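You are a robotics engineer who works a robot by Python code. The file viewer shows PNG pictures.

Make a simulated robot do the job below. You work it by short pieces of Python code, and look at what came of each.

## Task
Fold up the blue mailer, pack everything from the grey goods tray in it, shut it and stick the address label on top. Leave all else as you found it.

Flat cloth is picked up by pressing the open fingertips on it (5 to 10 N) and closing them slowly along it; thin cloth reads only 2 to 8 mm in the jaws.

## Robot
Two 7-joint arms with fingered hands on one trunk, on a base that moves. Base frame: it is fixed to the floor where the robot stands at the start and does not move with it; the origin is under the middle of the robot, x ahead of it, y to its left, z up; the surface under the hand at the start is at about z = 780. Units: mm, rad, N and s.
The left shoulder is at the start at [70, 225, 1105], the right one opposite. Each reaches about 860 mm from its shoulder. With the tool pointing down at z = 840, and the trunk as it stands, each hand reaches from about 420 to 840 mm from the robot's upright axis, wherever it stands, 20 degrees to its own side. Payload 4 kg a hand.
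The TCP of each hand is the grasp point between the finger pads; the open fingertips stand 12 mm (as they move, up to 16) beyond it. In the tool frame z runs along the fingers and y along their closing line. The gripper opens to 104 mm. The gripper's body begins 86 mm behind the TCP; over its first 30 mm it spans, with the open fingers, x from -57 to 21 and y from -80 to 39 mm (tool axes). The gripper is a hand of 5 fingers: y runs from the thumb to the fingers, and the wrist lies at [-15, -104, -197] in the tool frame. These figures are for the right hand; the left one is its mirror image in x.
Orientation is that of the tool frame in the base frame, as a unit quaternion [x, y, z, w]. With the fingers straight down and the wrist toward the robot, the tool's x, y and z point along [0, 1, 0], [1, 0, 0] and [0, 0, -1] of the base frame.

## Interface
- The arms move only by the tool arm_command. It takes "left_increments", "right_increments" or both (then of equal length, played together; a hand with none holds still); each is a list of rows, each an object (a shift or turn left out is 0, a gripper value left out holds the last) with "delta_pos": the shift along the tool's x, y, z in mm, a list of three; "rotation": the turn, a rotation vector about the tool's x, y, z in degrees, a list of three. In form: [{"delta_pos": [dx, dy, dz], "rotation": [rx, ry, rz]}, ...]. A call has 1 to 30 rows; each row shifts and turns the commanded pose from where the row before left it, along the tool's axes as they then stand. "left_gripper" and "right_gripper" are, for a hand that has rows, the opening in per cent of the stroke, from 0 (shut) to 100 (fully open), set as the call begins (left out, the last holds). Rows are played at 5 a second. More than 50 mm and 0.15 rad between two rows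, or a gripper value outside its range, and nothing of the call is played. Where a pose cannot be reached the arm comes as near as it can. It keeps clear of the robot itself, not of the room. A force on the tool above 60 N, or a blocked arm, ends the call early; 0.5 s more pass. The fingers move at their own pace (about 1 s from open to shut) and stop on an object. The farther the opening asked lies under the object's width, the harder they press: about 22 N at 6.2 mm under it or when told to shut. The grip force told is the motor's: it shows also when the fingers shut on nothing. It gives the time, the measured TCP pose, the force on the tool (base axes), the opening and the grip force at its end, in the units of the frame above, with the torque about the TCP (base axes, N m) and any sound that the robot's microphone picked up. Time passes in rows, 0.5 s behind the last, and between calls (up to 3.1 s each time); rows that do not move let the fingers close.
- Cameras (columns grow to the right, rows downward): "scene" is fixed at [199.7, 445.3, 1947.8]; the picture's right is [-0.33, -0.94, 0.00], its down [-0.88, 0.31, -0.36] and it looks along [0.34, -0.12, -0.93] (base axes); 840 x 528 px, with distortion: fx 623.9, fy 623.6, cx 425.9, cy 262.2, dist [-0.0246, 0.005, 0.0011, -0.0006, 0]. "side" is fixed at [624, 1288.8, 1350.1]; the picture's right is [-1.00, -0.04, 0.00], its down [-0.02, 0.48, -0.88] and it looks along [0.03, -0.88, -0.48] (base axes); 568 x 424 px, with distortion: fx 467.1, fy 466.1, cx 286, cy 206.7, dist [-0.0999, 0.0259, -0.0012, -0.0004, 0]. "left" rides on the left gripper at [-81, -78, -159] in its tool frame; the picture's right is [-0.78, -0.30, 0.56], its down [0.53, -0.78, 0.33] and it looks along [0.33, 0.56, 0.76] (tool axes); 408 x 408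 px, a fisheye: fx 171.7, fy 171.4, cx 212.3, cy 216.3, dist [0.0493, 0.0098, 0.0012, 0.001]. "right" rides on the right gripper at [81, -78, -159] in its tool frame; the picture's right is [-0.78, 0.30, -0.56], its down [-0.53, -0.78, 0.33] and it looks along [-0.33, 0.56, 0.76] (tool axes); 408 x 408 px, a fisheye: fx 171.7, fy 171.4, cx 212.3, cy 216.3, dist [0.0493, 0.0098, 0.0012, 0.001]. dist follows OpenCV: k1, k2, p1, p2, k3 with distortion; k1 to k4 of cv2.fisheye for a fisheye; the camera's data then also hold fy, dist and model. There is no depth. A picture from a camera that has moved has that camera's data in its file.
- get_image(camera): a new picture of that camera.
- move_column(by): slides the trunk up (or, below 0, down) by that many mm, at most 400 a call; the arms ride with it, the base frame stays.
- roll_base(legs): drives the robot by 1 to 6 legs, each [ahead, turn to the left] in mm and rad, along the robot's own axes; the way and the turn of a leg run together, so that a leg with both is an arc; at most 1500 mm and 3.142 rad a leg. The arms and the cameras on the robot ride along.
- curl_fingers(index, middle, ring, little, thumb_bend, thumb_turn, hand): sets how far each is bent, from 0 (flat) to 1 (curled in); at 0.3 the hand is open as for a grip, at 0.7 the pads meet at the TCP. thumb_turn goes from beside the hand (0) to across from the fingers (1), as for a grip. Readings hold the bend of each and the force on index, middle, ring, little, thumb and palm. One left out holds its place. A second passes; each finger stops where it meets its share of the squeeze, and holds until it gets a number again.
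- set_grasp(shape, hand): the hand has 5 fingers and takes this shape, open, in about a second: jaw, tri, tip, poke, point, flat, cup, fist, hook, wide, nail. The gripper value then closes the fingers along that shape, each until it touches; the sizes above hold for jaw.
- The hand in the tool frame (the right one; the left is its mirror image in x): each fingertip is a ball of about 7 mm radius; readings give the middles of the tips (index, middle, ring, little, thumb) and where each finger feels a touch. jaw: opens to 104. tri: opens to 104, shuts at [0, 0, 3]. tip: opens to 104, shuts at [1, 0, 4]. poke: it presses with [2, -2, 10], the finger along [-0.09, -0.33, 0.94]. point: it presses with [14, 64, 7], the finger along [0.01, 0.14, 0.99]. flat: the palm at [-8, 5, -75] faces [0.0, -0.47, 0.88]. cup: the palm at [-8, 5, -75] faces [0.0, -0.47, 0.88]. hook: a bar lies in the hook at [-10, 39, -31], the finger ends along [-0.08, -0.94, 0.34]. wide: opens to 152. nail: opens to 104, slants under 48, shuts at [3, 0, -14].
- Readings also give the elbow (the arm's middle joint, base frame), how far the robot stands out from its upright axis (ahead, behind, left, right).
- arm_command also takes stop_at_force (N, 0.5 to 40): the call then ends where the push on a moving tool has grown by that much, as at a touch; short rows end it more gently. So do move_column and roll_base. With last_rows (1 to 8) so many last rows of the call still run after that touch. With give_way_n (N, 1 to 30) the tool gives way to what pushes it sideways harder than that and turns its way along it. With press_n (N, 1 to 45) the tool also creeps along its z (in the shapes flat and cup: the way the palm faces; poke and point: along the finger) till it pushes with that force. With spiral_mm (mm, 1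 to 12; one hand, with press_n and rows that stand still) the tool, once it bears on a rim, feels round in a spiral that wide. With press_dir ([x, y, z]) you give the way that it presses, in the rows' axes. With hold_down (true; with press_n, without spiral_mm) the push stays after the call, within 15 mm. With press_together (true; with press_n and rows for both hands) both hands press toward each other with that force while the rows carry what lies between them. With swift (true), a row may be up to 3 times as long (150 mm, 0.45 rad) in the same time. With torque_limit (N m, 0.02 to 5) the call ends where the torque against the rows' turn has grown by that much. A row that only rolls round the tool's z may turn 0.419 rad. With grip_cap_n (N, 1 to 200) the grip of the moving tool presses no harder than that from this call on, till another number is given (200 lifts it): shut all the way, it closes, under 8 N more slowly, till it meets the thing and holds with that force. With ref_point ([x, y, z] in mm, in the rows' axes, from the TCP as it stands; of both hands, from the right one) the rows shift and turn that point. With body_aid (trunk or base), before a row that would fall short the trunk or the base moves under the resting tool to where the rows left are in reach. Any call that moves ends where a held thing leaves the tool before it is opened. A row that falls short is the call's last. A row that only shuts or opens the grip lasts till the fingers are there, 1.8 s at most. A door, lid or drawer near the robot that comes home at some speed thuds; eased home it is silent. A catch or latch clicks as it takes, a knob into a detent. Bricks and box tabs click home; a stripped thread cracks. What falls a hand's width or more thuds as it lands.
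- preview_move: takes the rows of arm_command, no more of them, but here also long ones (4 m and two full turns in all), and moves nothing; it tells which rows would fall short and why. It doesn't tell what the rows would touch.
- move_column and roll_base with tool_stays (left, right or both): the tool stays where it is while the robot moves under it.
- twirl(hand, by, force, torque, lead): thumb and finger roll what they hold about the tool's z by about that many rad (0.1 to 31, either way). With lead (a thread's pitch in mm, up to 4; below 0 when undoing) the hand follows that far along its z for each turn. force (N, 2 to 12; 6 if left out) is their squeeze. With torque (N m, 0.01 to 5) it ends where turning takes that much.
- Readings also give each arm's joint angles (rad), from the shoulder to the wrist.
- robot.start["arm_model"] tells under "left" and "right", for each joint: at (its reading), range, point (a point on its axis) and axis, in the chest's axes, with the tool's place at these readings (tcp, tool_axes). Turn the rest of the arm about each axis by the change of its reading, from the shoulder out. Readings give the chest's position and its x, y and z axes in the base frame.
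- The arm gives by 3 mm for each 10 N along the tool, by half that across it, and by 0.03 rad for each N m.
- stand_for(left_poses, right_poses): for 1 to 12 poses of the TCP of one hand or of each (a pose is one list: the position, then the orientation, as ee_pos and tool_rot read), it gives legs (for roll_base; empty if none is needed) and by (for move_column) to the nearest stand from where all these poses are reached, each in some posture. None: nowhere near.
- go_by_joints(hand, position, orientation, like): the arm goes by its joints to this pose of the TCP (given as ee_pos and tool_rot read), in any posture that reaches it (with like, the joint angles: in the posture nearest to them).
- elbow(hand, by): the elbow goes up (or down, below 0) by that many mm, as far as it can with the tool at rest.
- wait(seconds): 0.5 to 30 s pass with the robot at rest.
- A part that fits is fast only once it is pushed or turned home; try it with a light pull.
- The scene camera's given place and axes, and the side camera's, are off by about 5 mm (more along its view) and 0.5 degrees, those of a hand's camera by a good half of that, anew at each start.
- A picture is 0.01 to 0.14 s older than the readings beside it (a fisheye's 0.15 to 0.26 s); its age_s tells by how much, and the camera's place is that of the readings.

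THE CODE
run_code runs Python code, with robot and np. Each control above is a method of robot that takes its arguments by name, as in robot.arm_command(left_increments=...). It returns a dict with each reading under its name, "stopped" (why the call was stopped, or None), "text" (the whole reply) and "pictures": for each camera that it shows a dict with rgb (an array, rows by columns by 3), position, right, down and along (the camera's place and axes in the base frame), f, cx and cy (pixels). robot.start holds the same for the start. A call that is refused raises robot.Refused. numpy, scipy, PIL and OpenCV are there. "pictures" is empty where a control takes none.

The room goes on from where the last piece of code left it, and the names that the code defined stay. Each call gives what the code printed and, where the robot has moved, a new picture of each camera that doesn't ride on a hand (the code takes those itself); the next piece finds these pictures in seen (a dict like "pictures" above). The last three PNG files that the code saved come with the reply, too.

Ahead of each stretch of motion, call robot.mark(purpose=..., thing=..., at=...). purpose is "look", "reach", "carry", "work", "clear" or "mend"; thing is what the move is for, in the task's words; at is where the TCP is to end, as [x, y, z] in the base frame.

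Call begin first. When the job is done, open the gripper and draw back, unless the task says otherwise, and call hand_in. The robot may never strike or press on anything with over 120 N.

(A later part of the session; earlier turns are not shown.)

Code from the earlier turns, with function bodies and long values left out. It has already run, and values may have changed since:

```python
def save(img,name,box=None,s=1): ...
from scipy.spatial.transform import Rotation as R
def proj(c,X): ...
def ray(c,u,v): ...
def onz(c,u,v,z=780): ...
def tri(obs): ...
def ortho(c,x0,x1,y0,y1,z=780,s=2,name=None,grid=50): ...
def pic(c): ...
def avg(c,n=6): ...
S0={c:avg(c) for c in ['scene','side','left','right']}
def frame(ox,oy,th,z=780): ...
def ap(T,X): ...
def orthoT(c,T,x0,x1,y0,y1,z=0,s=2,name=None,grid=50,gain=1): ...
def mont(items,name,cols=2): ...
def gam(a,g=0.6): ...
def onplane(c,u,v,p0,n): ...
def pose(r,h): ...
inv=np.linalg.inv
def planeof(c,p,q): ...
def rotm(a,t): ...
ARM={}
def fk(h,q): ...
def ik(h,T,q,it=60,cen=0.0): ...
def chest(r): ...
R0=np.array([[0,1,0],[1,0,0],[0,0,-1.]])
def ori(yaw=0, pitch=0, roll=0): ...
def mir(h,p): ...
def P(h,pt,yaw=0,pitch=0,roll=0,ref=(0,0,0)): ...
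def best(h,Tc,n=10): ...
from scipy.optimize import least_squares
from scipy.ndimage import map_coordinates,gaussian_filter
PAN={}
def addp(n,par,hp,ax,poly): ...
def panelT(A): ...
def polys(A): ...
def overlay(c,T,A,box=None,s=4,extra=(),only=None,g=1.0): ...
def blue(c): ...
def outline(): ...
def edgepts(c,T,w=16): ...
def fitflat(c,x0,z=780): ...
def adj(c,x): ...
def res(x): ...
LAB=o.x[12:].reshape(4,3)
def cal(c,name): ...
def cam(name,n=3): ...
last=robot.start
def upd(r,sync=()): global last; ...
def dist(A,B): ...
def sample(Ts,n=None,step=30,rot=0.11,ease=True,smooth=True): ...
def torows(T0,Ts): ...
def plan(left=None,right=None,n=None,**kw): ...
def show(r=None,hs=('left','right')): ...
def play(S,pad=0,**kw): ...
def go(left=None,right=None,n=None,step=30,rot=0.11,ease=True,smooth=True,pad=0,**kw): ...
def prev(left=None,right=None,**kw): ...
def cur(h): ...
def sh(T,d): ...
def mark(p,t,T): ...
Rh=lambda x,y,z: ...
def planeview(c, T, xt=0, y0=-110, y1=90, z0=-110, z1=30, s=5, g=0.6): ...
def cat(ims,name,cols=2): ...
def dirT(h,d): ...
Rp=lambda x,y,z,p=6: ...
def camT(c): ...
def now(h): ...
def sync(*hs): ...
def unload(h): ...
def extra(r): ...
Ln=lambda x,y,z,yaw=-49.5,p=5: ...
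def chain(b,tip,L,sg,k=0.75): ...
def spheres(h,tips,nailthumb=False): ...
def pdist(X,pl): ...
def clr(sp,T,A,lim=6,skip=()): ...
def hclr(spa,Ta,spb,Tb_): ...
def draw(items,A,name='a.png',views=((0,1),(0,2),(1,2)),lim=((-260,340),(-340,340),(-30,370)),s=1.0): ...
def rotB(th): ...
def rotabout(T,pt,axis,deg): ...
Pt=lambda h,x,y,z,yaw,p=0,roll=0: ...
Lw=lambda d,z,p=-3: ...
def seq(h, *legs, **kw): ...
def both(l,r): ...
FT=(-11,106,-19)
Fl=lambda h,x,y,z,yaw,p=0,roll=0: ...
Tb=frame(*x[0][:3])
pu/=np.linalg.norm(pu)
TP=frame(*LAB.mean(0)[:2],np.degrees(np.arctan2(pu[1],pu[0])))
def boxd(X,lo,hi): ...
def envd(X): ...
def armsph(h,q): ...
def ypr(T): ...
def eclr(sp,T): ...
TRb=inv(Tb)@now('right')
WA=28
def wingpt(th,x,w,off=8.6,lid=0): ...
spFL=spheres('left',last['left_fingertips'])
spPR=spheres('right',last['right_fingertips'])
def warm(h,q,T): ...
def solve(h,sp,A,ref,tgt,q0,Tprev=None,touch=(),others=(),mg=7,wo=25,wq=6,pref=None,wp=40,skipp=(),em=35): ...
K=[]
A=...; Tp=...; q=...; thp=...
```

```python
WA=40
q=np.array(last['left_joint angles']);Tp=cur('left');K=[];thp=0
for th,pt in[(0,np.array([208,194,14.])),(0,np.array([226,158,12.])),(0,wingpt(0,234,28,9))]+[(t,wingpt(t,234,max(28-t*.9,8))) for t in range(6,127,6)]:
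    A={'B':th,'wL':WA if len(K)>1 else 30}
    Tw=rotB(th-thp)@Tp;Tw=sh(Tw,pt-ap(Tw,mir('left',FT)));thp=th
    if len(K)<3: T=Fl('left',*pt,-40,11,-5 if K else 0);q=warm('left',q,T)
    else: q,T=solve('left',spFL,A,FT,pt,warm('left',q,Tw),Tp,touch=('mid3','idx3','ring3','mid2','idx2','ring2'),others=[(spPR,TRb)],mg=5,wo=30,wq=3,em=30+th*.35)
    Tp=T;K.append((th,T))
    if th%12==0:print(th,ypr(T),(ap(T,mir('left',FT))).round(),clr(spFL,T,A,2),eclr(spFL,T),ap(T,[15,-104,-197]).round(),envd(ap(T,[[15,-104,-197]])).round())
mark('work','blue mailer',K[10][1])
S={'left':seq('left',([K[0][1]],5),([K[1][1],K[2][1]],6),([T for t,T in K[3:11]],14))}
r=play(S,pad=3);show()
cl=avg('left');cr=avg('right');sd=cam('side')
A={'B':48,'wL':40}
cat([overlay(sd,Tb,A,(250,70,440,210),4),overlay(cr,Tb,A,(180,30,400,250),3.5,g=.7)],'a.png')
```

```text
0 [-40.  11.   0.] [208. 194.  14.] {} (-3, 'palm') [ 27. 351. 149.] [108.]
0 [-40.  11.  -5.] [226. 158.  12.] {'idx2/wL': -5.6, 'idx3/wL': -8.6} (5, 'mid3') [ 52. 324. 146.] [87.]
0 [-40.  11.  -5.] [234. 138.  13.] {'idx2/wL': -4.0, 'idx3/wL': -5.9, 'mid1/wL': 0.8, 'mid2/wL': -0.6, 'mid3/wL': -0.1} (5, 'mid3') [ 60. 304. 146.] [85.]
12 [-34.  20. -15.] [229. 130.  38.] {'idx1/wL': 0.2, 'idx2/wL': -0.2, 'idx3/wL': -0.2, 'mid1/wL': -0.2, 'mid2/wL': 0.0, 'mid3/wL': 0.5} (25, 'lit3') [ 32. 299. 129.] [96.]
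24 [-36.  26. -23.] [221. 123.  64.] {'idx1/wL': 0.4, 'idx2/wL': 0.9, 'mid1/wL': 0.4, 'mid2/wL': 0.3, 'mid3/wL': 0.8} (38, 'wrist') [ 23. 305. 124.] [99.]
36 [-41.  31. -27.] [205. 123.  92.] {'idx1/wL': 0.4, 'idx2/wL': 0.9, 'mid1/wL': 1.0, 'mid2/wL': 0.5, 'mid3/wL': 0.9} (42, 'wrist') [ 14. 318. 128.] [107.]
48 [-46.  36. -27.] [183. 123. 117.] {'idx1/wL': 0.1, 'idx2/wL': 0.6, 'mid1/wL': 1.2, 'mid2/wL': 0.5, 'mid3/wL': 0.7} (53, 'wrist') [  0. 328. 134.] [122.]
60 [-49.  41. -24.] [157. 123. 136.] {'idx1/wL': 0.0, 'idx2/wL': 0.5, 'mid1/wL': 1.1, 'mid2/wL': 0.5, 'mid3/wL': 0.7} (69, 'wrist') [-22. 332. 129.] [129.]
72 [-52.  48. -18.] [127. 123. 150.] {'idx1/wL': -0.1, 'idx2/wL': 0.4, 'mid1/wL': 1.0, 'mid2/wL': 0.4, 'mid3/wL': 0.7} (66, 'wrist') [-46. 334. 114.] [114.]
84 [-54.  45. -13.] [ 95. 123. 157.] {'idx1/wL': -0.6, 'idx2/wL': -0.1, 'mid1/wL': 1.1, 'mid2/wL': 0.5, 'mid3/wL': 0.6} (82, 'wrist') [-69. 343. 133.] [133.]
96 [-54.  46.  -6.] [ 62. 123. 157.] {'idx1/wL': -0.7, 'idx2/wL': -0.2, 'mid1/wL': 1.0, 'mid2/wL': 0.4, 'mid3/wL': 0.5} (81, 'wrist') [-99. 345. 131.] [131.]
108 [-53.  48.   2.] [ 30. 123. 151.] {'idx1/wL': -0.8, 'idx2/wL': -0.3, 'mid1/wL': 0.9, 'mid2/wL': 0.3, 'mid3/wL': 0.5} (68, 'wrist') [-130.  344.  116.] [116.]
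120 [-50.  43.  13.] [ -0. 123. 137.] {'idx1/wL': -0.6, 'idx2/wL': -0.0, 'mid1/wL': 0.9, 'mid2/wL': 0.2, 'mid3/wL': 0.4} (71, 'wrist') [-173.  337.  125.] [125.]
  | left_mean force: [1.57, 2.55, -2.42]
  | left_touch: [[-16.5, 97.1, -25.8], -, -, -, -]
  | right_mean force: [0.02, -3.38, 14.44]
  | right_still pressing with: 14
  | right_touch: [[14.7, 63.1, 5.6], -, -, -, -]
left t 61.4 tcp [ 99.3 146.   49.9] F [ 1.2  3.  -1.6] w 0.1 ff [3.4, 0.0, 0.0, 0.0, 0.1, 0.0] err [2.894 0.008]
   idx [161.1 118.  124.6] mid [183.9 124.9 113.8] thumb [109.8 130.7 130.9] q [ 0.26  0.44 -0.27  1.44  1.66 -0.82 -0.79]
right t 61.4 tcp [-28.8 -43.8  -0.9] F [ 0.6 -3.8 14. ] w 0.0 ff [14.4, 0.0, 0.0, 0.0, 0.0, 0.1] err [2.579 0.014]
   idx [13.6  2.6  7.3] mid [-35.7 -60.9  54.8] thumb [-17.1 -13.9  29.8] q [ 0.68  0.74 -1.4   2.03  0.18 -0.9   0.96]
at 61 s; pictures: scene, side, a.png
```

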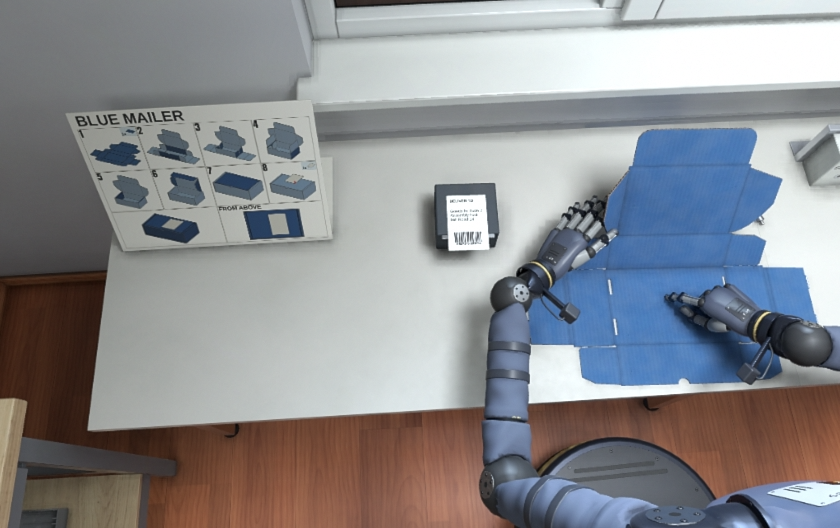

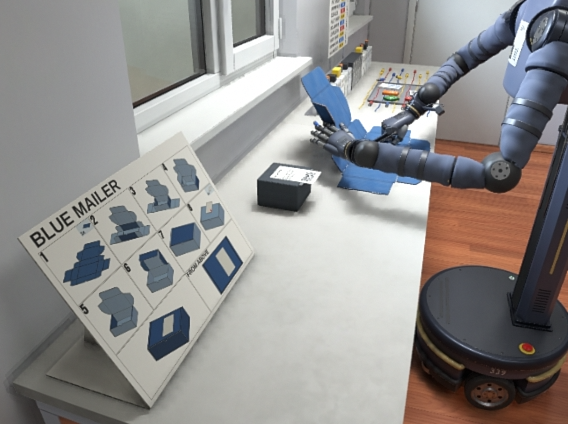

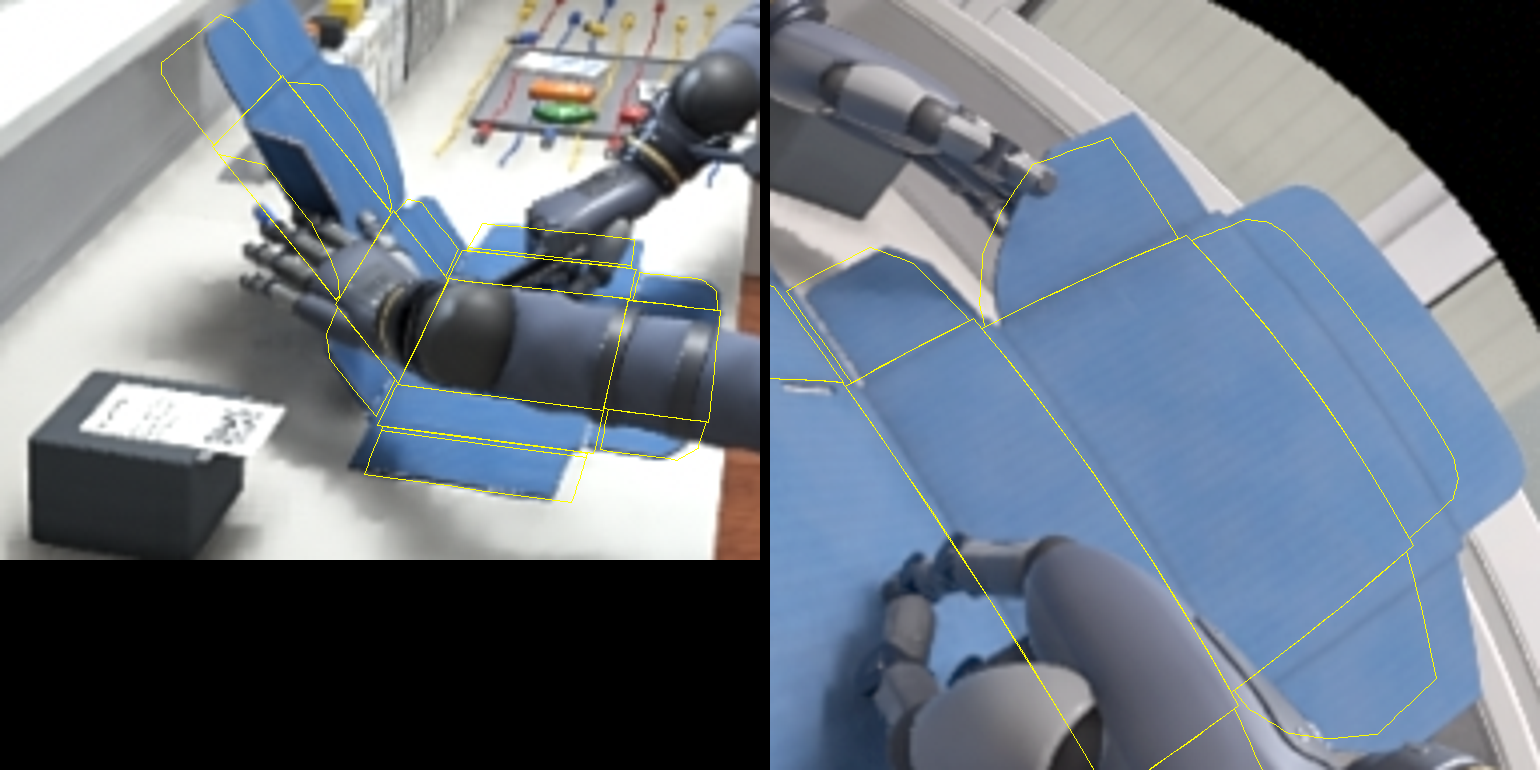

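```python
def robot_spheres():
    Xs=[];Rs=[]
    for h in('left','right'):
        sp=spheres(h,last[h+'_fingertips']);Xs.append(ap(pose(last,h),sp[1]));Rs.append(sp[2]+3)
        T,p,ax=fk(h,last[h+'_joint angles']);p=ap(chest(last),p)
        Xs+=[np.linspace(p[3],p[5],12),np.linspace(p[1],p[3],10)];Rs+=[np.full(12,54.),np.full(10,62.)]
    return np.vstack(Xs),np.concatenate(Rs)
def visible(c,X,pls,own,RS):
    o=c['position'];D=X-o;L=np.linalg.norm(D,axis=1);U=D/L[:,None];ok=np.ones(len(X),bool)
    Cs,Rs=RS;keep=np.linalg.norm(Cs-o,axis=1)>Rs+12;Cs=Cs[keep];Rs=Rs[keep]
    t=U@(Cs-o).T;d2=((Cs-o)**2).sum(1)[None]-t**2;ok&=~((d2<Rs[None]**2)&(t>0)&(t<L[:,None])).any(1)
    for n,pl in pls.items():
        nn=np.cross(pl[1]-pl[0],pl[-1]-pl[0]);nn/=np.linalg.norm(nn);t=((pl[0]-o)@nn)/(U@nn+1e-12);Q=o+U*t[:,None];e=np.roll(pl,-1,0)-pl
        ins=np.all([np.cross(e[i],Q-pl[i])@nn>=-1.0*np.linalg.norm(e[i]) for i in range(len(pl))],0)
        ok&=~(ins&(t>0)&(t<L-6)&(own!=n))
    return ok
EP=[]
for n,p in PAN.items():
    if n[0]=='s':continue
    pl=p['poly']
    for a,b in zip(pl,np.roll(pl,-1,0)):
        l=np.linalg.norm(b-a);k=max(1,int(l/12))
        for t in (np.arange(k)+.5)/k:EP.append((n,a+(b-a)*t,(b-a)/l))
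EN=np.array([e[0] for e in EP]);EX=np.array([e[1] for e in EP]);ED=np.array([e[2] for e in EP])
def mpts(T,A):
    Ts=panelT(A);X=np.zeros_like(EX);D=X.copy()
    for n,M in Ts.items():
        m=EN==n;M=T@M;X[m]=ap(M,EX[m]);D[m]=ED[m]@M[:3,:3].T
    return X,D
def fitbox(cs,T,A,free,ws=(7,5,3,2),pose_free=True,verbose=True):
    A=dict(A);x=np.r_[T[0,3],T[1,3],np.degrees(np.arctan2(T[1,0],T[0,0])),[A.get(k,0) for k in free]];x0=x.copy();RS=robot_spheres()
    G=[gaussian_filter(np.sqrt(np.asarray(c['rgb'],float)),(.5,.5,0)) for c in cs]
    def st(x): return frame(*x[:3]),{**A,**dict(zip(free,x[3:]))}
    for w in ws:
        T_,A_=st(x);X,D=mpts(T_,A_);pls={k:ap(T_,v) for k,v in polys(A_).items()};obs=[]
        for c,g in zip(cs,G):
            uv=proj(c,X);tn=proj(c,X+D)-uv;tn/=np.linalg.norm(tn,axis=1)[:,None]+1e-9;nn=tn[:,::-1]*[1,-1]
            ok=visible(c,X,pls,EN,RS)&(uv.min(1)>w+3)&(uv[:,0]<g.shape[1]-w-4)&(uv[:,1]<g.shape[0]-w-4)
            if c['model']=='fisheye':ok&=np.hypot(uv[:,0]-c['cx'],uv[:,1]-c['cy'])<196
            i=np.where(ok)[0]
            if not len(i):continue
            ww=w*(1.5 if c['model']=='fisheye' else 1);ts=np.arange(-ww-1,ww+1.01,.25);Q=uv[i,None]+ts[None,:,None]*nn[i,None]
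            v=np.stack([map_coordinates(g[...,k],[Q[...,1],Q[...,0]],order=1,mode='nearest') for k in range(3)],-1)
            gr=np.linalg.norm(v[:,4:]-v[:,:-4],axis=2);bl=(v[...,2]-v[...,0]);isb=(np.maximum(bl[:,4:],bl[:,:-4])>1.5)
            gr=gr*isb*np.exp(-.5*(ts[2:-2]/ww/1.2)**2);j=gr.argmax(1);s=gr.max(1);m=(s>.5)&(j>0)&(j<gr.shape[1]-1)
            obs.append((c,i[m],uv[i[m]]+ts[2:-2][j[m]][:,None]*nn[i[m]],nn[i[m]],np.minimum(s[m]/2,1)*(0.6 if c['model']=='fisheye' else 1)))
        def f(x):
            X,_=mpts(*st(x));pr=np.r_[[.1,.1,.2] if pose_free else [50,50,50],[.03]*len(free)]
            return np.concatenate([((proj(c,X[i])-p)*n).sum(1)*wt for c,i,p,n,wt in obs]+[(x-x0)*pr])
        o=least_squares(f,x,loss='cauchy',f_scale=max(w/5,.5));x=o.x
    T_,A_=st(x);A_={k:round(float(v),1) for k,v in A_.items()}
    if verbose:print('fit',x[:3].round(1),A_,[len(ob[1]) for ob in obs],np.median(np.abs(o.fun)).round(2))
    return T_,A_
def cams(n=3): return {k:cam(k,n) for k in('scene','side','left','right')}
def autobox(c,T,A,pad=12):
    uv=proj(c,ap(T,np.vstack(list(polys(A).values()))));H,W=c['rgb'].shape[:2]
    lo=np.clip(uv.min(0)-pad,0,[W,H]).astype(int);hi=np.clip(uv.max(0)+pad,0,[W,H]).astype(int);return (lo[0],lo[1],hi[0],hi[1])
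def view(C,A,names=('scene','side','left','right'),size=640,model=True,name='a.png',cols=2):
    ims=[]
    for k in names:
        b=autobox(C[k],Tb,A);ims.append(overlay(C[k],Tb,A if model else None,b,size/max(b[2]-b[0],b[3]-b[1],1),g=.75))
    cat(ims,name,cols)
C=cams()
Tb_,A=fitbox(list(C.values()),frame(372,-122.5,-18.5),{'B':45,'lid':12,'wL':45},['B','lid','tuck','wL','wR','eBL','eBR'])
Tprev=Tb;Tb=Tb_;view(C,A)
d=np.abs(C['side']['rgb'].astype(int)-S0['side']['rgb'])[160:215,250:325].mean();print('printer diff',d)
mont([(S0['scene']['rgb'],(425,175,505,258),4),(C['scene']['rgb'],(425,175,505,258),4)],'b.png')
```

```text
fit [ 370.9 -124.4  -17.7] {'B': 54.4, 'lid': 3.1, 'wL': 47.0, 'tuck': 1.3, 'wR': 0.0, 'eBL': 2.4, 'eBR': 0.5} [268, 163, 201, 217] 0.25
printer diff 7.956767676767677
at 61 s; pictures: a.png, b.png
```

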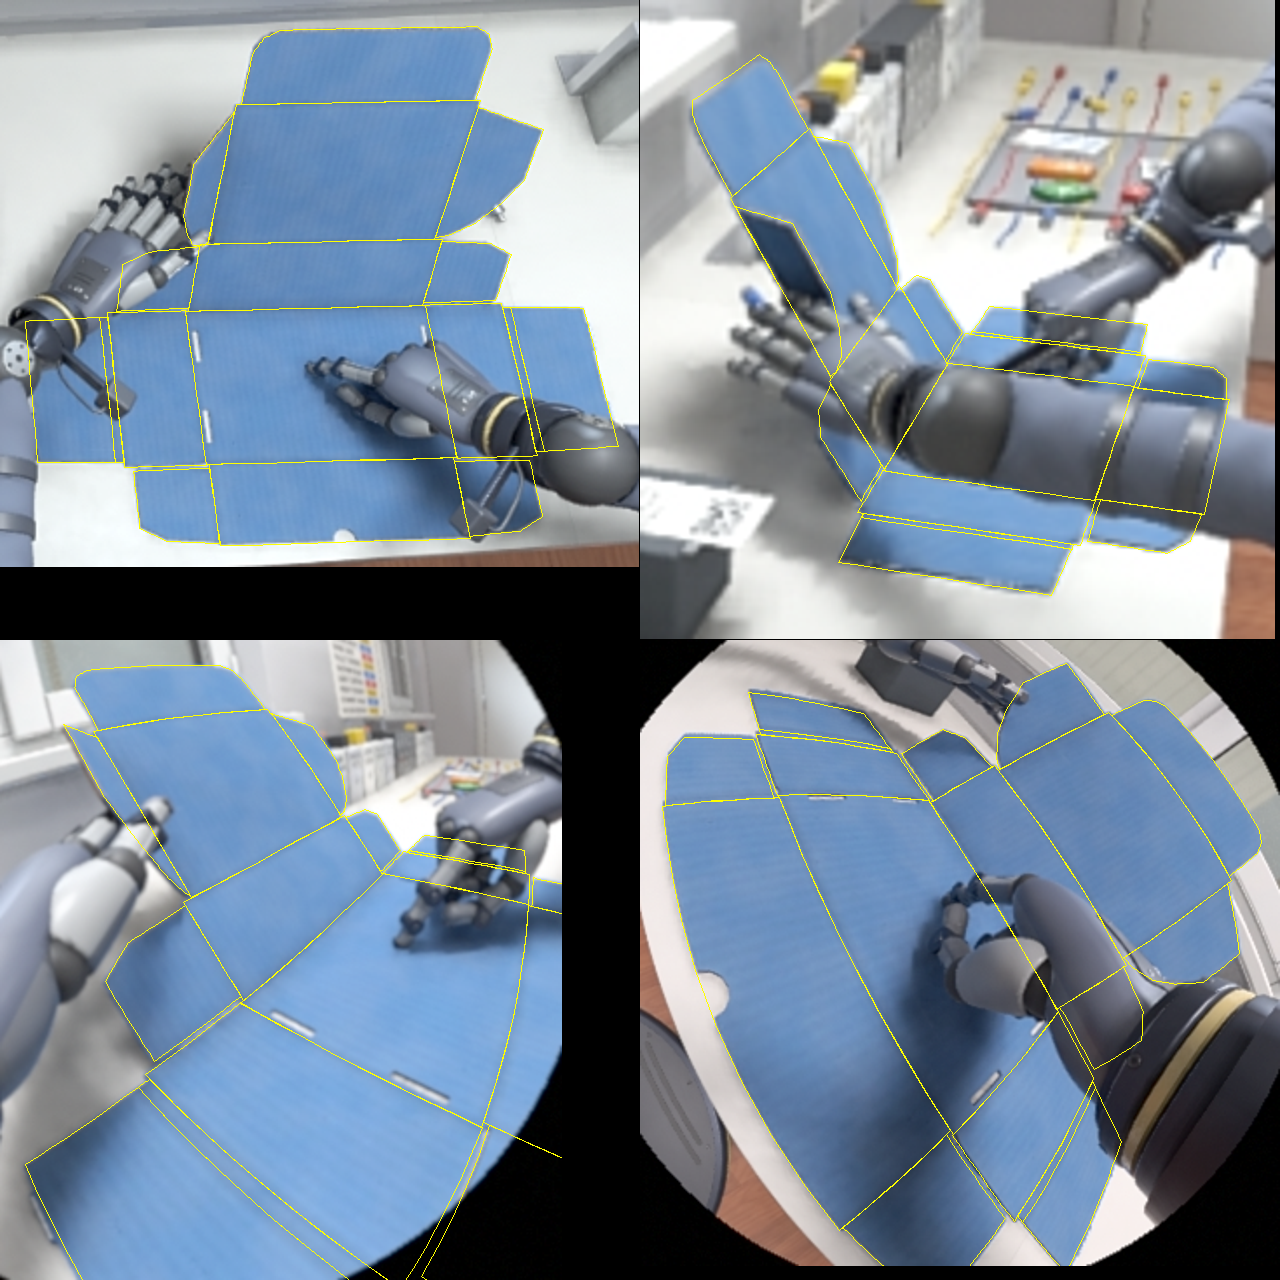

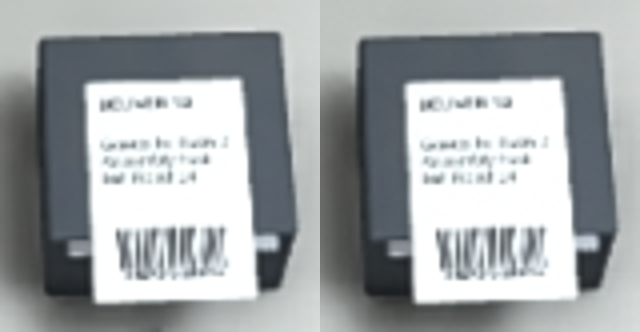

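```python
TRb=inv(Tb)@now('right')
for b in(110,115,120):print(b,clr(spPR,TRb,{'B':b,'lid':4},20,skip=('idx3','idx2')))
IT=(12.6,95.7,-25.3)
q=np.array(last['left_joint angles']);Tp=inv(Tb)@now('left');K=[];thp=54.4
for th in range(60,121,6):
    f=min((th-54)/24,1);A={'B':th,'lid':3,'wL':47-7*f};Ts=panelT(A)
    pt=ap(Ts['lid'],[228,117-13*f,1.4+(1-f)*1.5-8.4*f])
    Tw=rotB(th-thp)@Tp;Tw=sh(Tw,pt-ap(Tw,mir('left',IT)));thp=th
    q,T=solve('left',spFL,A,IT,pt,warm('left',q,Tw),Tp,touch=('mid3','idx3','ring3','mid2','idx2','ring2','idx1'),others=[(spPR,TRb)],mg=4,wo=14,wq=3,em=45)
    Tp=T;K.append((th,T))
    print(th,ypr(T),(ap(T,mir('left',IT))-pt).round(),q.round(2),clr(spFL,T,A,1),eclr(spFL,T),ap(T,[15,-104,-197]).round(),hclr(spFL,T,spPR,TRb)[0])
print(ypr(cur('left')))
```

```text
110 {'th2/base': 17.8, 'th3/base': 18.8}
115 {'th2/base': 17.8, 'th3/base': 18.8, 'palm/lid': 14.3, 'lit1/lid': 18.8}
120 {'th2/base': 17.8, 'th3/base': 18.8, 'mid1/lid': 17.4, 'palm/lid': 4.4, 'ring1/lid': 11.7, 'lit1/lid': 9.7}
60 [-47.  38. -33.] [ 1.  1. -1.] [ 0.29  0.41 -0.27  1.39  1.74 -0.89 -0.78] {'idx3/lid': -3.2, 'idx2/wL': -0.9, 'idx3/wL': -3.5} (51, 'wrist') [ -7. 327. 127.] 172
66 [-52.  40. -38.] [ 1.  1. -1.] [ 0.29  0.41 -0.26  1.36  1.82 -0.97 -0.78] {'idx3/lid': -3.3, 'idx2/wL': -0.6, 'idx3/wL': -3.3} (50, 'wrist') [ -6. 332. 123.] 170
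72 [-56.  43. -41.] [ 1.  1. -0.] [ 0.28  0.4  -0.25  1.35  1.89 -1.03 -0.79] {'idx3/lid': -3.1, 'idx2/wL': -0.6, 'idx3/wL': -3.1} (52, 'wrist') [ -8. 334. 116.] 167
78 [-63.  48. -44.] [ 1.  0. -0.] [ 0.28  0.38 -0.23  1.31  1.96 -1.11 -0.82] {'idx3/lid': -1.8, 'idx2/wL': -0.5, 'idx3/wL': -1.8} (53, 'wrist') [ -9. 335. 104.] 164
84 [-67.  52. -46.] [ 1.  0. -0.] [ 0.25  0.38 -0.22  1.33  2.   -1.14 -0.83] {'idx3/lid': -1.7, 'idx2/wL': -0.2, 'idx3/wL': -1.7} (48, 'wrist') [-19. 335.  96.] 161
90 [-69.  53. -46.] [ 1.  0. -0.] [ 0.21  0.39 -0.21  1.36  2.02 -1.16 -0.84] {'idx3/lid': -1.7, 'idx2/wL': 0.1, 'idx3/wL': -1.7} (45, 'wrist') [-30. 337.  93.] 156
96 [-69.  53. -46.] [0. 0. 0.] [ 0.17  0.41 -0.2   1.41  2.03 -1.16 -0.84] {'idx3/lid': -1.8, 'idx2/wL': 0.2, 'idx3/wL': -1.8} (45, 'wrist') [-44. 338.  93.] 149
102 [-68.  52. -43.] [0. 0. 0.] [ 0.12  0.42 -0.19  1.47  2.01 -1.14 -0.86] {'idx3/lid': -1.8, 'idx2/wL': 0.2, 'idx3/wL': -1.8} (47, 'wrist') [-59. 339.  95.] 141
108 [-67.  51. -40.] [0. 0. 0.] [ 0.07  0.43 -0.17  1.52  2.   -1.13 -0.92] {'idx3/lid': -1.8, 'idx2/wL': 0.2, 'idx3/wL': -1.8} (45, 'wrist') [-74. 339.  93.] 134
114 [-65.  49. -35.] [0. 0. 0.] [ 0.01  0.44 -0.15  1.57  1.97 -1.1  -0.98] {'idx3/lid': -1.7, 'idx2/wL': 0.2, 'idx3/wL': -1.7} (45, 'wrist') [-91. 339.  93.] 128
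120 [-62.  48. -31.] [0. 0. 0.] [-0.05  0.44 -0.13  1.63  1.94 -1.06 -1.04] {'idx3/lid': -1.7, 'idx2/wL': 0.2, 'idx3/wL': -1.7} (45, 'wrist') [-110.  339.   93.] 122
[-43.  36. -27.]
at 61 s; pictures: none, as the robot has not moved
```

```python
mark('work','blue mailer',K[9][1])
r=go(left=[T for t,T in K[:10]],n=16,pad=2);show()
C=cams()
Tb,A=fitbox(list(C.values()),Tb,{'B':112,'lid':4,'wL':42},['B','lid','tuck','wL','wR','eBL','eBR']);view(C,A,size=520)
```

```text
| left_mean force: [1.35, 0.95, 0.5]
  | left_touch: [[-15.6, 35.2, -68.0], -, -, -, -]
  | right_mean force: [-1.23, -3.84, 12.99]
  | right_still pressing with: 14
  | right_touch: [[15.1, 64.2, 4.0], -, -, -, -]
left t 66.2 tcp [-35.2 125.6  58.8] F [1.6 0.1 1.6] w 95.8 ff [1.3, 0.0, 0.0, 0.1, 0.0, 0.0] err [2.535 0.004]
   idx [ 23.  105.7 140.8] mid [ 45.2 103.3 127.5] thumb [-25.9 128.3 142.7] q [ 0.01  0.43 -0.14  1.56  1.97 -1.1  -0.99]
right t 66.2 tcp [-29.8 -44.9  -2. ] F [ 0.7 -4.2 12.4] w 95.7 ff [12.8, 0.0, 0.1, 0.1, 0.0, 0.0] err [1.5  0.01]
   idx [11.   4.1  6.6] mid [-35.9 -62.   53.8] thumb [-19.1 -14.4  28.6] q [ 0.68  0.74 -1.4   2.03  0.18 -0.9   0.96]
fit [ 369.6 -125.8  -19.7] {'B': 110.6, 'lid': 9.6, 'wL': 38.4, 'tuck': -3.6, 'wR': 0.1, 'eBL': 1.2, 'eBR': 3.6} [235, 130, 183, 167] 0.26
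at 66 s; pictures: scene, side, a.png
```

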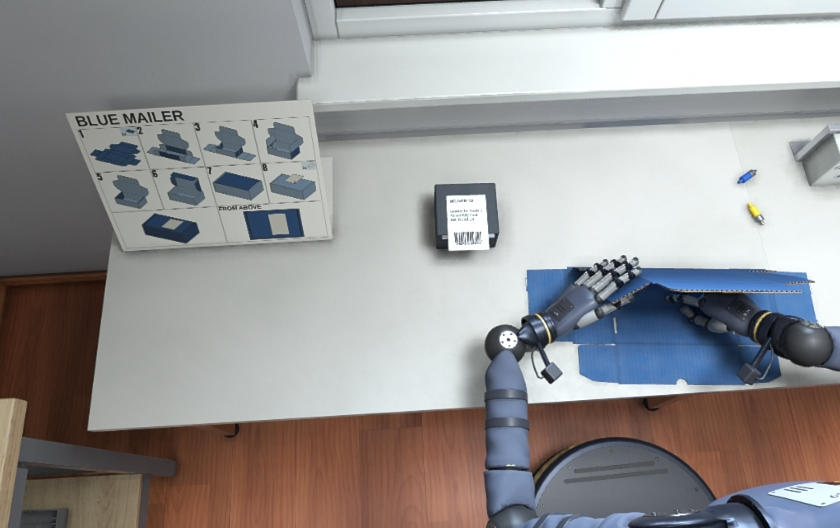

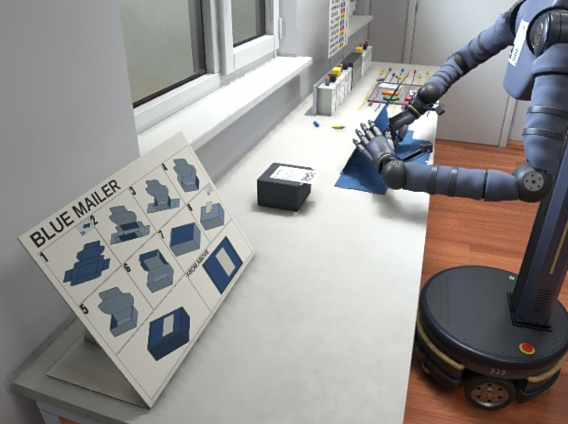

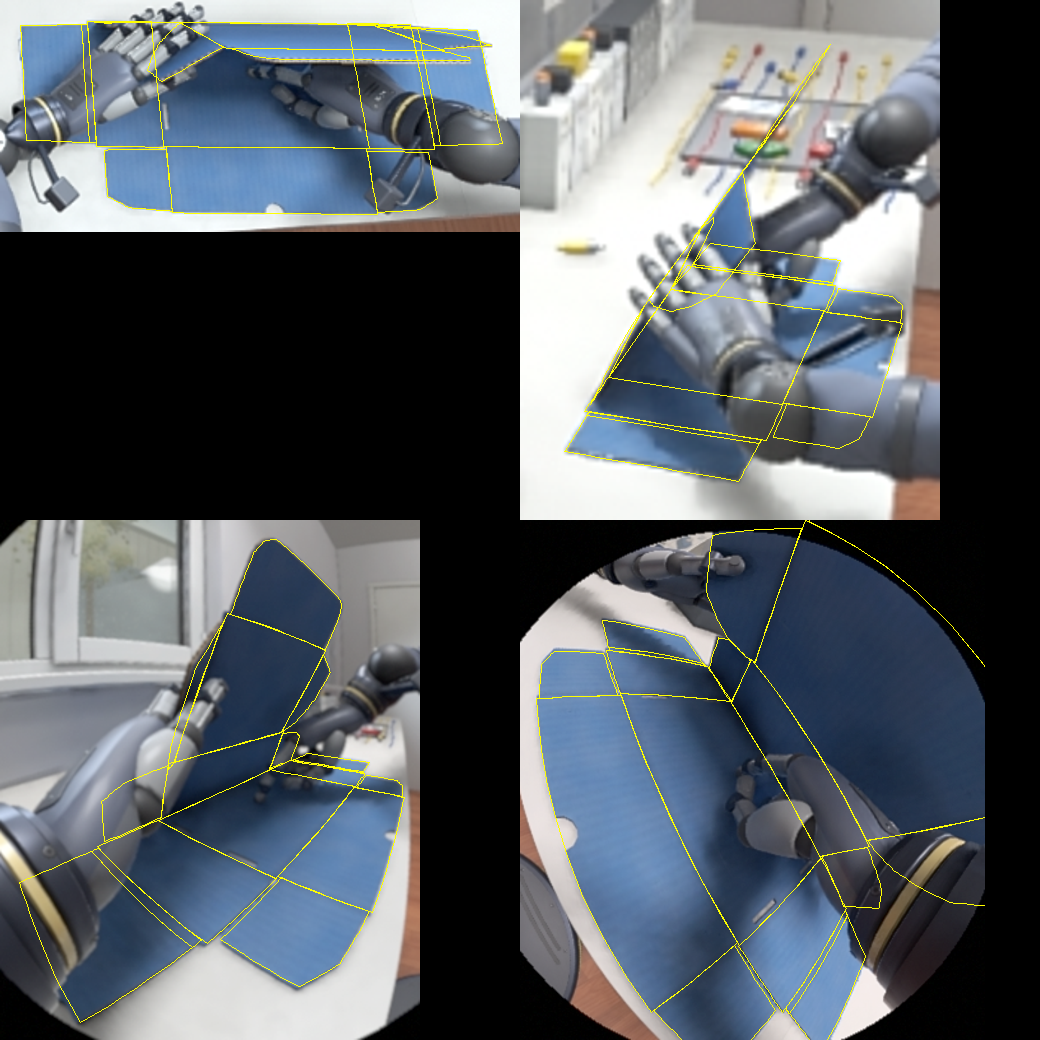

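```python
T0=cur('left');fd=T0[:3,:3]@np.array([0,.78,.62])
T1=rotabout(T0,[77.5,0,0],[0,1,0],17);T1[:3,:3]=T0[:3,:3];T1=sh(T1,ap(rotabout(T0,[77.5,0,0],[0,1,0],17),mir('left',IT))-ap(T1,mir('left',IT))-fd*12)
T2=sh(T1,-fd*55+[8,10,12]);T3=sh(T2,-fd*30+[-10,15,35])
for T in(T1,T2,T3):print(ap(T,mir('left',IT)).round(),clr(spFL,T,{'B':90,'wL':28}),eclr(spFL,T))
mark('clear','blue mailer',T3)
r=go(left=[T1,T2,T3],step=18);show()
C=cams()
Tb,A=fitbox(list(C.values()),Tb,{'B':90,'lid':0,'wL':28},['B','lid','tuck','wL','wR','eBL','eBR']);view(C,A,size=520)
```

```text
[ 55. 117. 151.] {'mid3/lid': -2.3, 'mid1/wL': -9.5, 'mid2/wL': -9.0, 'mid3/wL': -6.0} (54, 'wrist')
[ 33. 172. 154.] {'idx3/wL': 4.6, 'mid3/wL': 2.0} (58, 'wrist')
[  7. 211. 185.] {} (88, 'wrist')
  | right_still pressing with: 14
  | right_touch: [[15.2, 63.7, 3.9], -, -, -, -]
left t 68.9 tcp [-50.3 230.7 102. ] F [ 0.4 -0.7  0.1] w 0.0 ff [0.0, 0.0, 0.0, 0.1, 0.1, 0.0] err [2.847 0.   ]
   idx [  7.  211.3 182. ] mid [ 30.5 211.1 171. ] thumb [-41.4 233.5 186. ] q [ 0.    0.6   0.01  1.54  2.13 -1.26 -0.95]
right t 68.9 tcp [-27.5 -44.3  -2. ] F [-0.1 -4.3 13.6] w 0.0 ff [13.4, 0.0, 0.0, 0.0, 0.0, 0.0] err [1.507 0.011]
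   idx [11.4  6.2  6.7] mid [-33.  -61.7  53.7] thumb [-18.  -13.5  28.6] q [ 0.68  0.74 -1.4   2.03  0.18 -0.89  0.96]
fit [ 369.6 -125.6  -19.7] {'B': 109.2, 'lid': -43.8, 'wL': 70.7, 'tuck': 221.8, 'wR': 481.1, 'eBL': -1.2, 'eBR': 3.4} [148, 105, 164, 158] 0.29
at 69 s; pictures: scene, side, a.png
```

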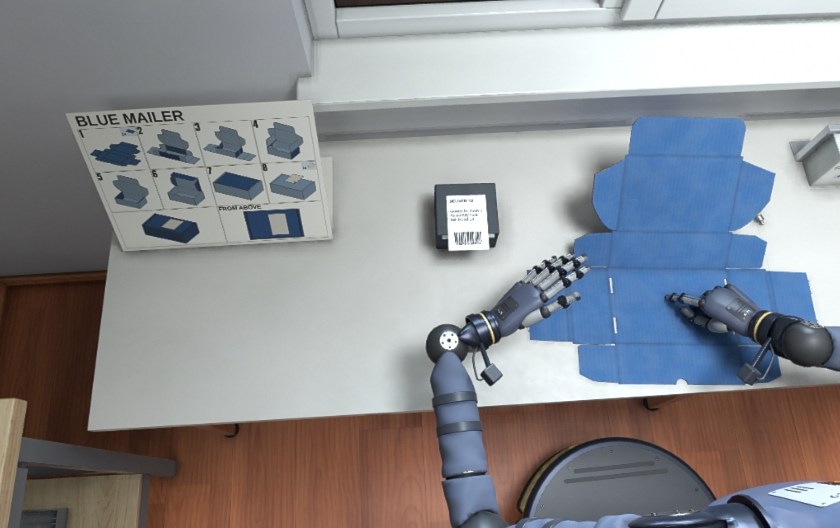

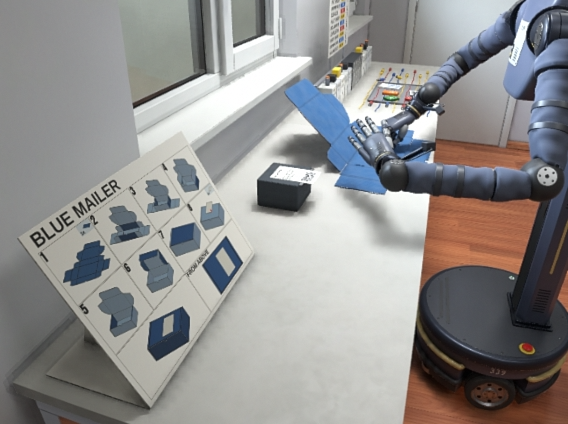

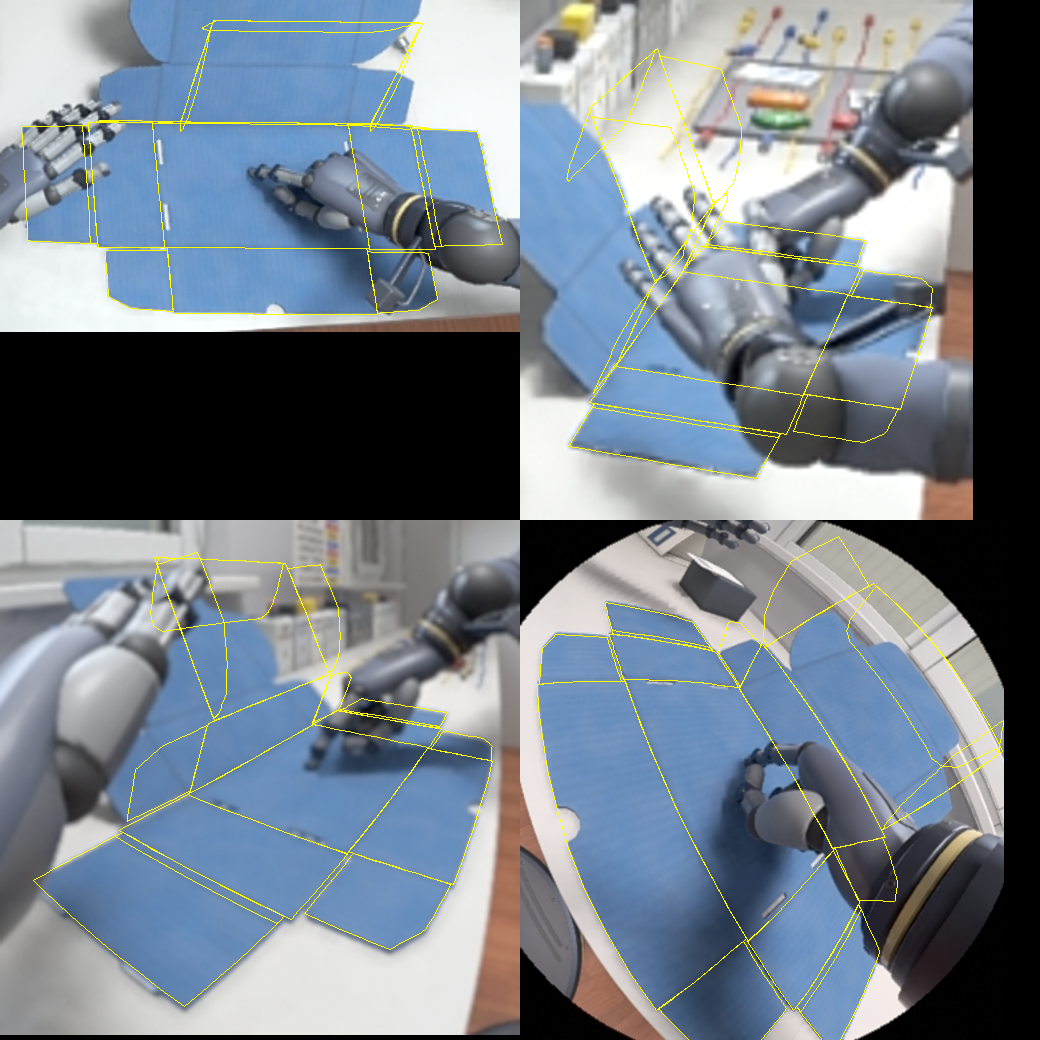

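```python
C=cams()
Tb,A=fitbox(list(C.values()),Tb,{'B':48,'lid':-8,'wL':15},['B','lid','tuck','wL','wR','eBL','eBR']);view(C,A,size=520)
```

```text
fit [ 369.6 -125.2  -19.7] {'B': 43.4, 'lid': -1.6, 'wL': 26.1, 'tuck': 2.2, 'wR': 0.8, 'eBL': 1.9, 'eBR': -0.0} [234, 191, 193, 198] 0.25
at 69 s; pictures: a.png
```

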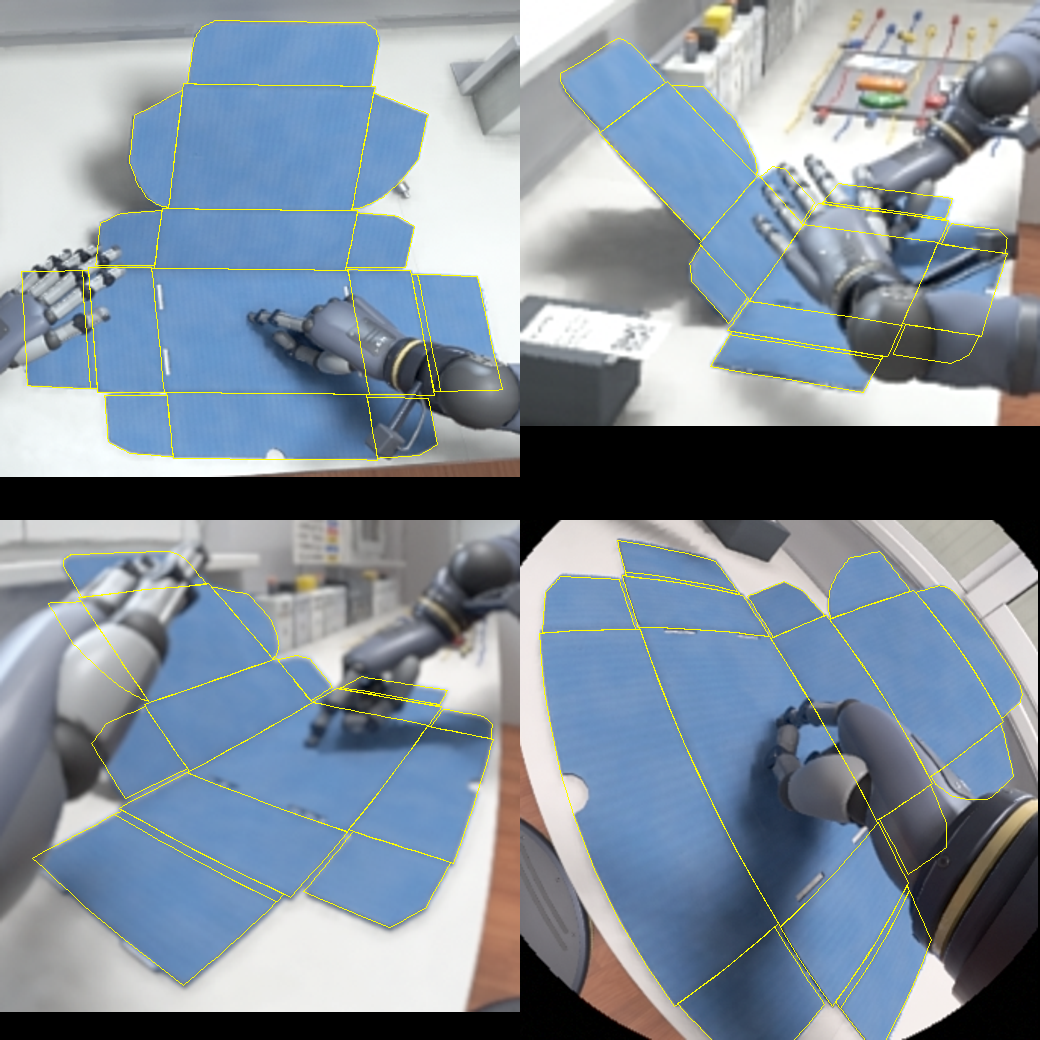

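```python
fdir=np.array([0,.78,.62]);fdir/=np.linalg.norm(fdir);pdir=np.array([0,-fdir[2],fdir[1]])
def orient(f,pn):
    # tool rotation with the flat fingers along f and the palm facing pn
    f=np.array(f,float);f/=np.linalg.norm(f);pn=np.array(pn,float);pn-=f*(pn@f);pn/=np.linalg.norm(pn)
    return np.c_[np.cross(f,pn),f,pn]@np.c_[np.cross(fdir,pdir),fdir,pdir].T
def at(h,Rm,ref,pt):
    T=np.eye(4);T[:3,:3]=Rm;T[:3,3]=np.array(pt,float)-Rm@mir(h,ref);return T
TR2=Rp(-66,0,7.5)
for b in(130,135,140):print(b,clr(spPR,TR2,{'B':b,'lid':6},20,skip=('idx3','idx2','th2','th3')))
q=np.array(last['left_joint angles']);K=[];Tp=None
for th in [43]+list(range(50,176,7))+[175]:
    A={'B':th,'wL':26 if th<160 else 15};M=rotB(th)[:3,:3];a=M[:,0];n=M[:,2]
    rr=np.interp(th,[43,90,135,155],[150,135,75,55]);yy=np.interp(th,[43,90,135],[85,60,30])
    pt=ap(rotB(th),[77.5+rr,yy,1.4-8.4])
    inc=np.radians(np.interp(th,[43,90,130,170],[-17,-8,12,28]));ka=np.interp(th,[43,90,130,170],[.1,.0,-.2,-.3])
    Rm=orient(np.array([0,-np.cos(inc),0])+n*np.sin(inc)+a*ka,n)
    T=at('left',Rm,FT,pt)
    q,T=solve('left',spFL,A,FT,pt,warm('left',q,T),Tp,touch=('mid3','idx3','ring3','mid2','idx2','ring2'),others=[(spPR,TR2)] if th<137 else [],mg=3,wo=10,wq=2,em=35,pref=Rm,wp=25)
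    Tp=T;K.append((th,T))
    print(th,ypr(T),(ap(T,mir('left',FT))-pt).round(),q.round(2),clr(spFL,T,A,0),eclr(spFL,T),ap(T,[15,-104,-197]).round(),hclr(spFL,T,spPR,TR2)[0])
```

```text
130 {}
135 {'palm/lid': 19.8, 'wrist/tuck': 6.6}
140 {'palm/lid': 4.2, 'mid1/lid': 17.1, 'ring1/lid': 14.0, 'lit1/lid': 12.8, 'wrist/lid': 11.9, 'palm/tuck': 7.1, 'wrist/tuck': -17.0, 'palm/wR': 12.2, 'wrist/wR': 18.6}
43 [  86. -117.  -49.] [ 5.  6. -5.] [ 0.94  0.29 -0.63  0.48  2.13 -1.57  0.46] {'idx3/lid': -3.0, 'mid2/lid': -0.9, 'mid3/lid': -0.4, 'idx1/wL': -1.6, 'idx2/wL': -1.7, 'idx3/wL': -3.0, 'mid2/wL': -0.9, 'mid3/wL': -0.4, 'lit3/wL': -1.3, 'th3/wL': -2.9} (32, 'wrist') [132. 350. 160.] 244
50 [  82. -117.  -56.] [ 5.  4. -4.] [ 0.93  0.29 -0.61  0.49  2.12 -1.64  0.34] {'idx2/lid': -3.2, 'idx3/lid': -2.8, 'mid2/lid': -2.0, 'idx2/wL': -3.2, 'idx3/wL': -2.7, 'mid2/wL': -2.0, 'lit3/wL': -1.1, 'th3/wL': -2.8} (33, 'wrist') [131. 350. 161.] 237
57 [  75. -115.  -64.] [ 4.  2. -3.] [ 0.92  0.3  -0.61  0.52  2.11 -1.7   0.2 ] {'idx2/lid': -3.1, 'idx3/lid': -2.6, 'mid2/lid': -1.6, 'lit3/lid': -0.0, 'idx2/wL': -2.9, 'idx3/wL': -1.5, 'mid2/wL': -1.3, 'lit3/wL': -0.6, 'th3/wL': -1.6} (35, 'wrist') [131. 348. 163.] 229
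64 [  67. -110.  -72.] [ 4.  1. -2.] [ 0.87  0.33 -0.59  0.64  2.11 -1.71  0.1 ] {'idx2/lid': -3.9, 'idx3/lid': -3.2, 'mid2/lid': -1.9, 'idx2/wL': -3.9, 'mid2/wL': -1.9, 'th1/wL': -1.6, 'th2/wL': -0.7, 'th3/wL': -0.4} (35, 'wrist') [122. 346. 163.] 221
71 [ 55. -97. -79.] [ 4.  2. -1.] [ 0.78  0.37 -0.56  0.81  2.11 -1.66  0.03] {'idx2/lid': -3.5, 'idx3/lid': -3.0, 'mid2/lid': -1.8, 'idx2/wL': -3.1, 'mid1/wL': -0.4, 'mid2/wL': -1.8, 'th1/wL': -3.2, 'th2/wL': -0.7} (34, 'wrist') [104. 344. 162.] 211
78 [ 19. -61. -83.] [ 5.  2. -1.] [ 0.71  0.41 -0.54  0.94  2.1  -1.62 -0.04] {'idx2/lid': -3.0, 'idx3/lid': -2.8, 'mid1/lid': -0.9, 'mid2/lid': -1.3, 'idx1/wL': -0.2, 'idx2/wL': -2.8, 'mid1/wL': -1.2, 'mid2/wL': -0.7, 'th1/wL': -4.3, 'th2/wL': -1.8} (34, 'wrist') [ 87. 341. 162.] 201
85 [-35.  -9. -82.] [ 5.  2. -0.] [ 0.65  0.43 -0.52  1.04  2.08 -1.6  -0.13] {'idx2/lid': -2.8, 'idx3/lid': -2.5, 'mid1/lid': -2.0, 'mid2/lid': -1.5, 'idx1/wL': -1.0, 'idx2/wL': -2.8, 'mid1/wL': -2.0, 'mid2/wL': -1.5, 'th1/wL': -5.6, 'th2/wL': -2.2} (34, 'wrist') [ 71. 337. 161.] 190
92 [-60.  16. -77.] [5. 3. 0.] [ 0.59  0.45 -0.5   1.12  2.06 -1.57 -0.23] {'idx1/lid': -1.6, 'idx2/lid': -2.3, 'idx3/lid': -2.4, 'mid1/lid': -1.8, 'mid2/lid': -1.3, 'idx1/wL': -1.7, 'idx2/wL': -1.4, 'mid1/wL': -1.7, 'mid2/wL': -1.2, 'th1/wL': -8.4, 'th2/wL': -2.3} (34, 'wrist') [ 55. 335. 157.] 177
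99 [-66.  18. -69.] [3. 0. 0.] [ 0.6   0.45 -0.53  1.13  2.01 -1.61 -0.35] {'idx1/lid': -0.8, 'idx2/lid': -0.8, 'idx3/lid': -3.5, 'mid1/lid': -0.2, 'idx1/wL': -0.9, 'mid1/wL': -0.2, 'th1/wL': -12.1, 'th2/wL': -6.3} (35, 'wrist') [ 58. 327. 158.] 159
106 [-72.  12. -54.] [ 1. -0.  0.] [ 0.7   0.45 -0.62  1.1   1.87 -1.68 -0.57] {'idx2/lid': -0.2, 'idx3/lid': -6.2, 'th3/lid': -1.0, 'th1/wL': -5.3, 'th2/wL': -9.7} (61, 'wrist') [ 81. 313. 186.] 141
113 [-79.  16. -45.] [1. 0. 0.] [ 0.69  0.44 -0.63  1.1   1.82 -1.66 -0.75] {'idx3/lid': -6.7, 'th3/lid': -2.0, 'th1/wL': -0.8, 'th2/wL': -8.4, 'th3/wL': -1.4} (56, 'wrist') [ 79. 306. 180.] 124
120 [-74.  15. -53.] [ 0. -0. -0.] [ 0.63  0.44 -0.62  1.12  1.86 -1.64 -0.63] {'idx3/lid': -1.8, 'mid3/lid': -0.1, 'th2/lid': -6.1, 'th3/lid': -7.6, 'th1/wL': -1.1, 'th2/wL': -10.4, 'th3/wL': -5.1} (35, 'wrist') [ 62. 306. 155.] 112
127 [-71.   7. -55.] [0. 0. 0.] [ 0.7   0.41 -0.67  1.05  1.82 -1.7  -0.61] {} (41, 'lit3') [ 80. 293. 160.] 101
134 [-72.   8. -48.] [ 0. -0.  0.] [ 0.65  0.44 -0.67  1.14  1.77 -1.61 -0.67] {} (32, 'lit3') [ 64. 287. 158.] 91
141 [-73.   9. -40.] [ 0. -0.  0.] [ 0.6   0.47 -0.67  1.22  1.71 -1.52 -0.74] {'mid3/B': -0.0} (26, 'lit3') [ 48. 284. 157.] 81
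148 [-73.  11. -32.] [ 0. -0.  0.] [ 0.55  0.49 -0.66  1.3   1.66 -1.43 -0.81] {'mid3/B': -0.1} (21, 'lit3') [ 32. 281. 155.] 74
155 [-73.  10. -25.] [ 0. -0.  0.] [ 0.52  0.51 -0.66  1.36  1.59 -1.35 -0.86] {'mid3/B': -0.1} (17, 'lit3') [ 20. 276. 156.] 71
162 [-72.   9. -18.] [ 0. -0.  0.] [ 0.48  0.55 -0.67  1.46  1.52 -1.26 -0.87] {'mid3/B': -0.0} (16, 'ring3') [  1. 269. 160.] 65
169 [-71.   9. -11.] [ 0. -0.  0.] [ 0.43  0.58 -0.67  1.55  1.43 -1.17 -0.88] {'mid3/B': -0.0} (12, 'ring3') [-19. 262. 161.] 59
175 [-71.  10.  -6.] [ 0. -0.  0.] [ 0.37  0.59 -0.66  1.6   1.39 -1.08 -0.94] {'mid3/B': -0.0} (8, 'mid3') [-36. 261. 153.] 56
at 69 s; pictures: none, as the robot has not moved
```

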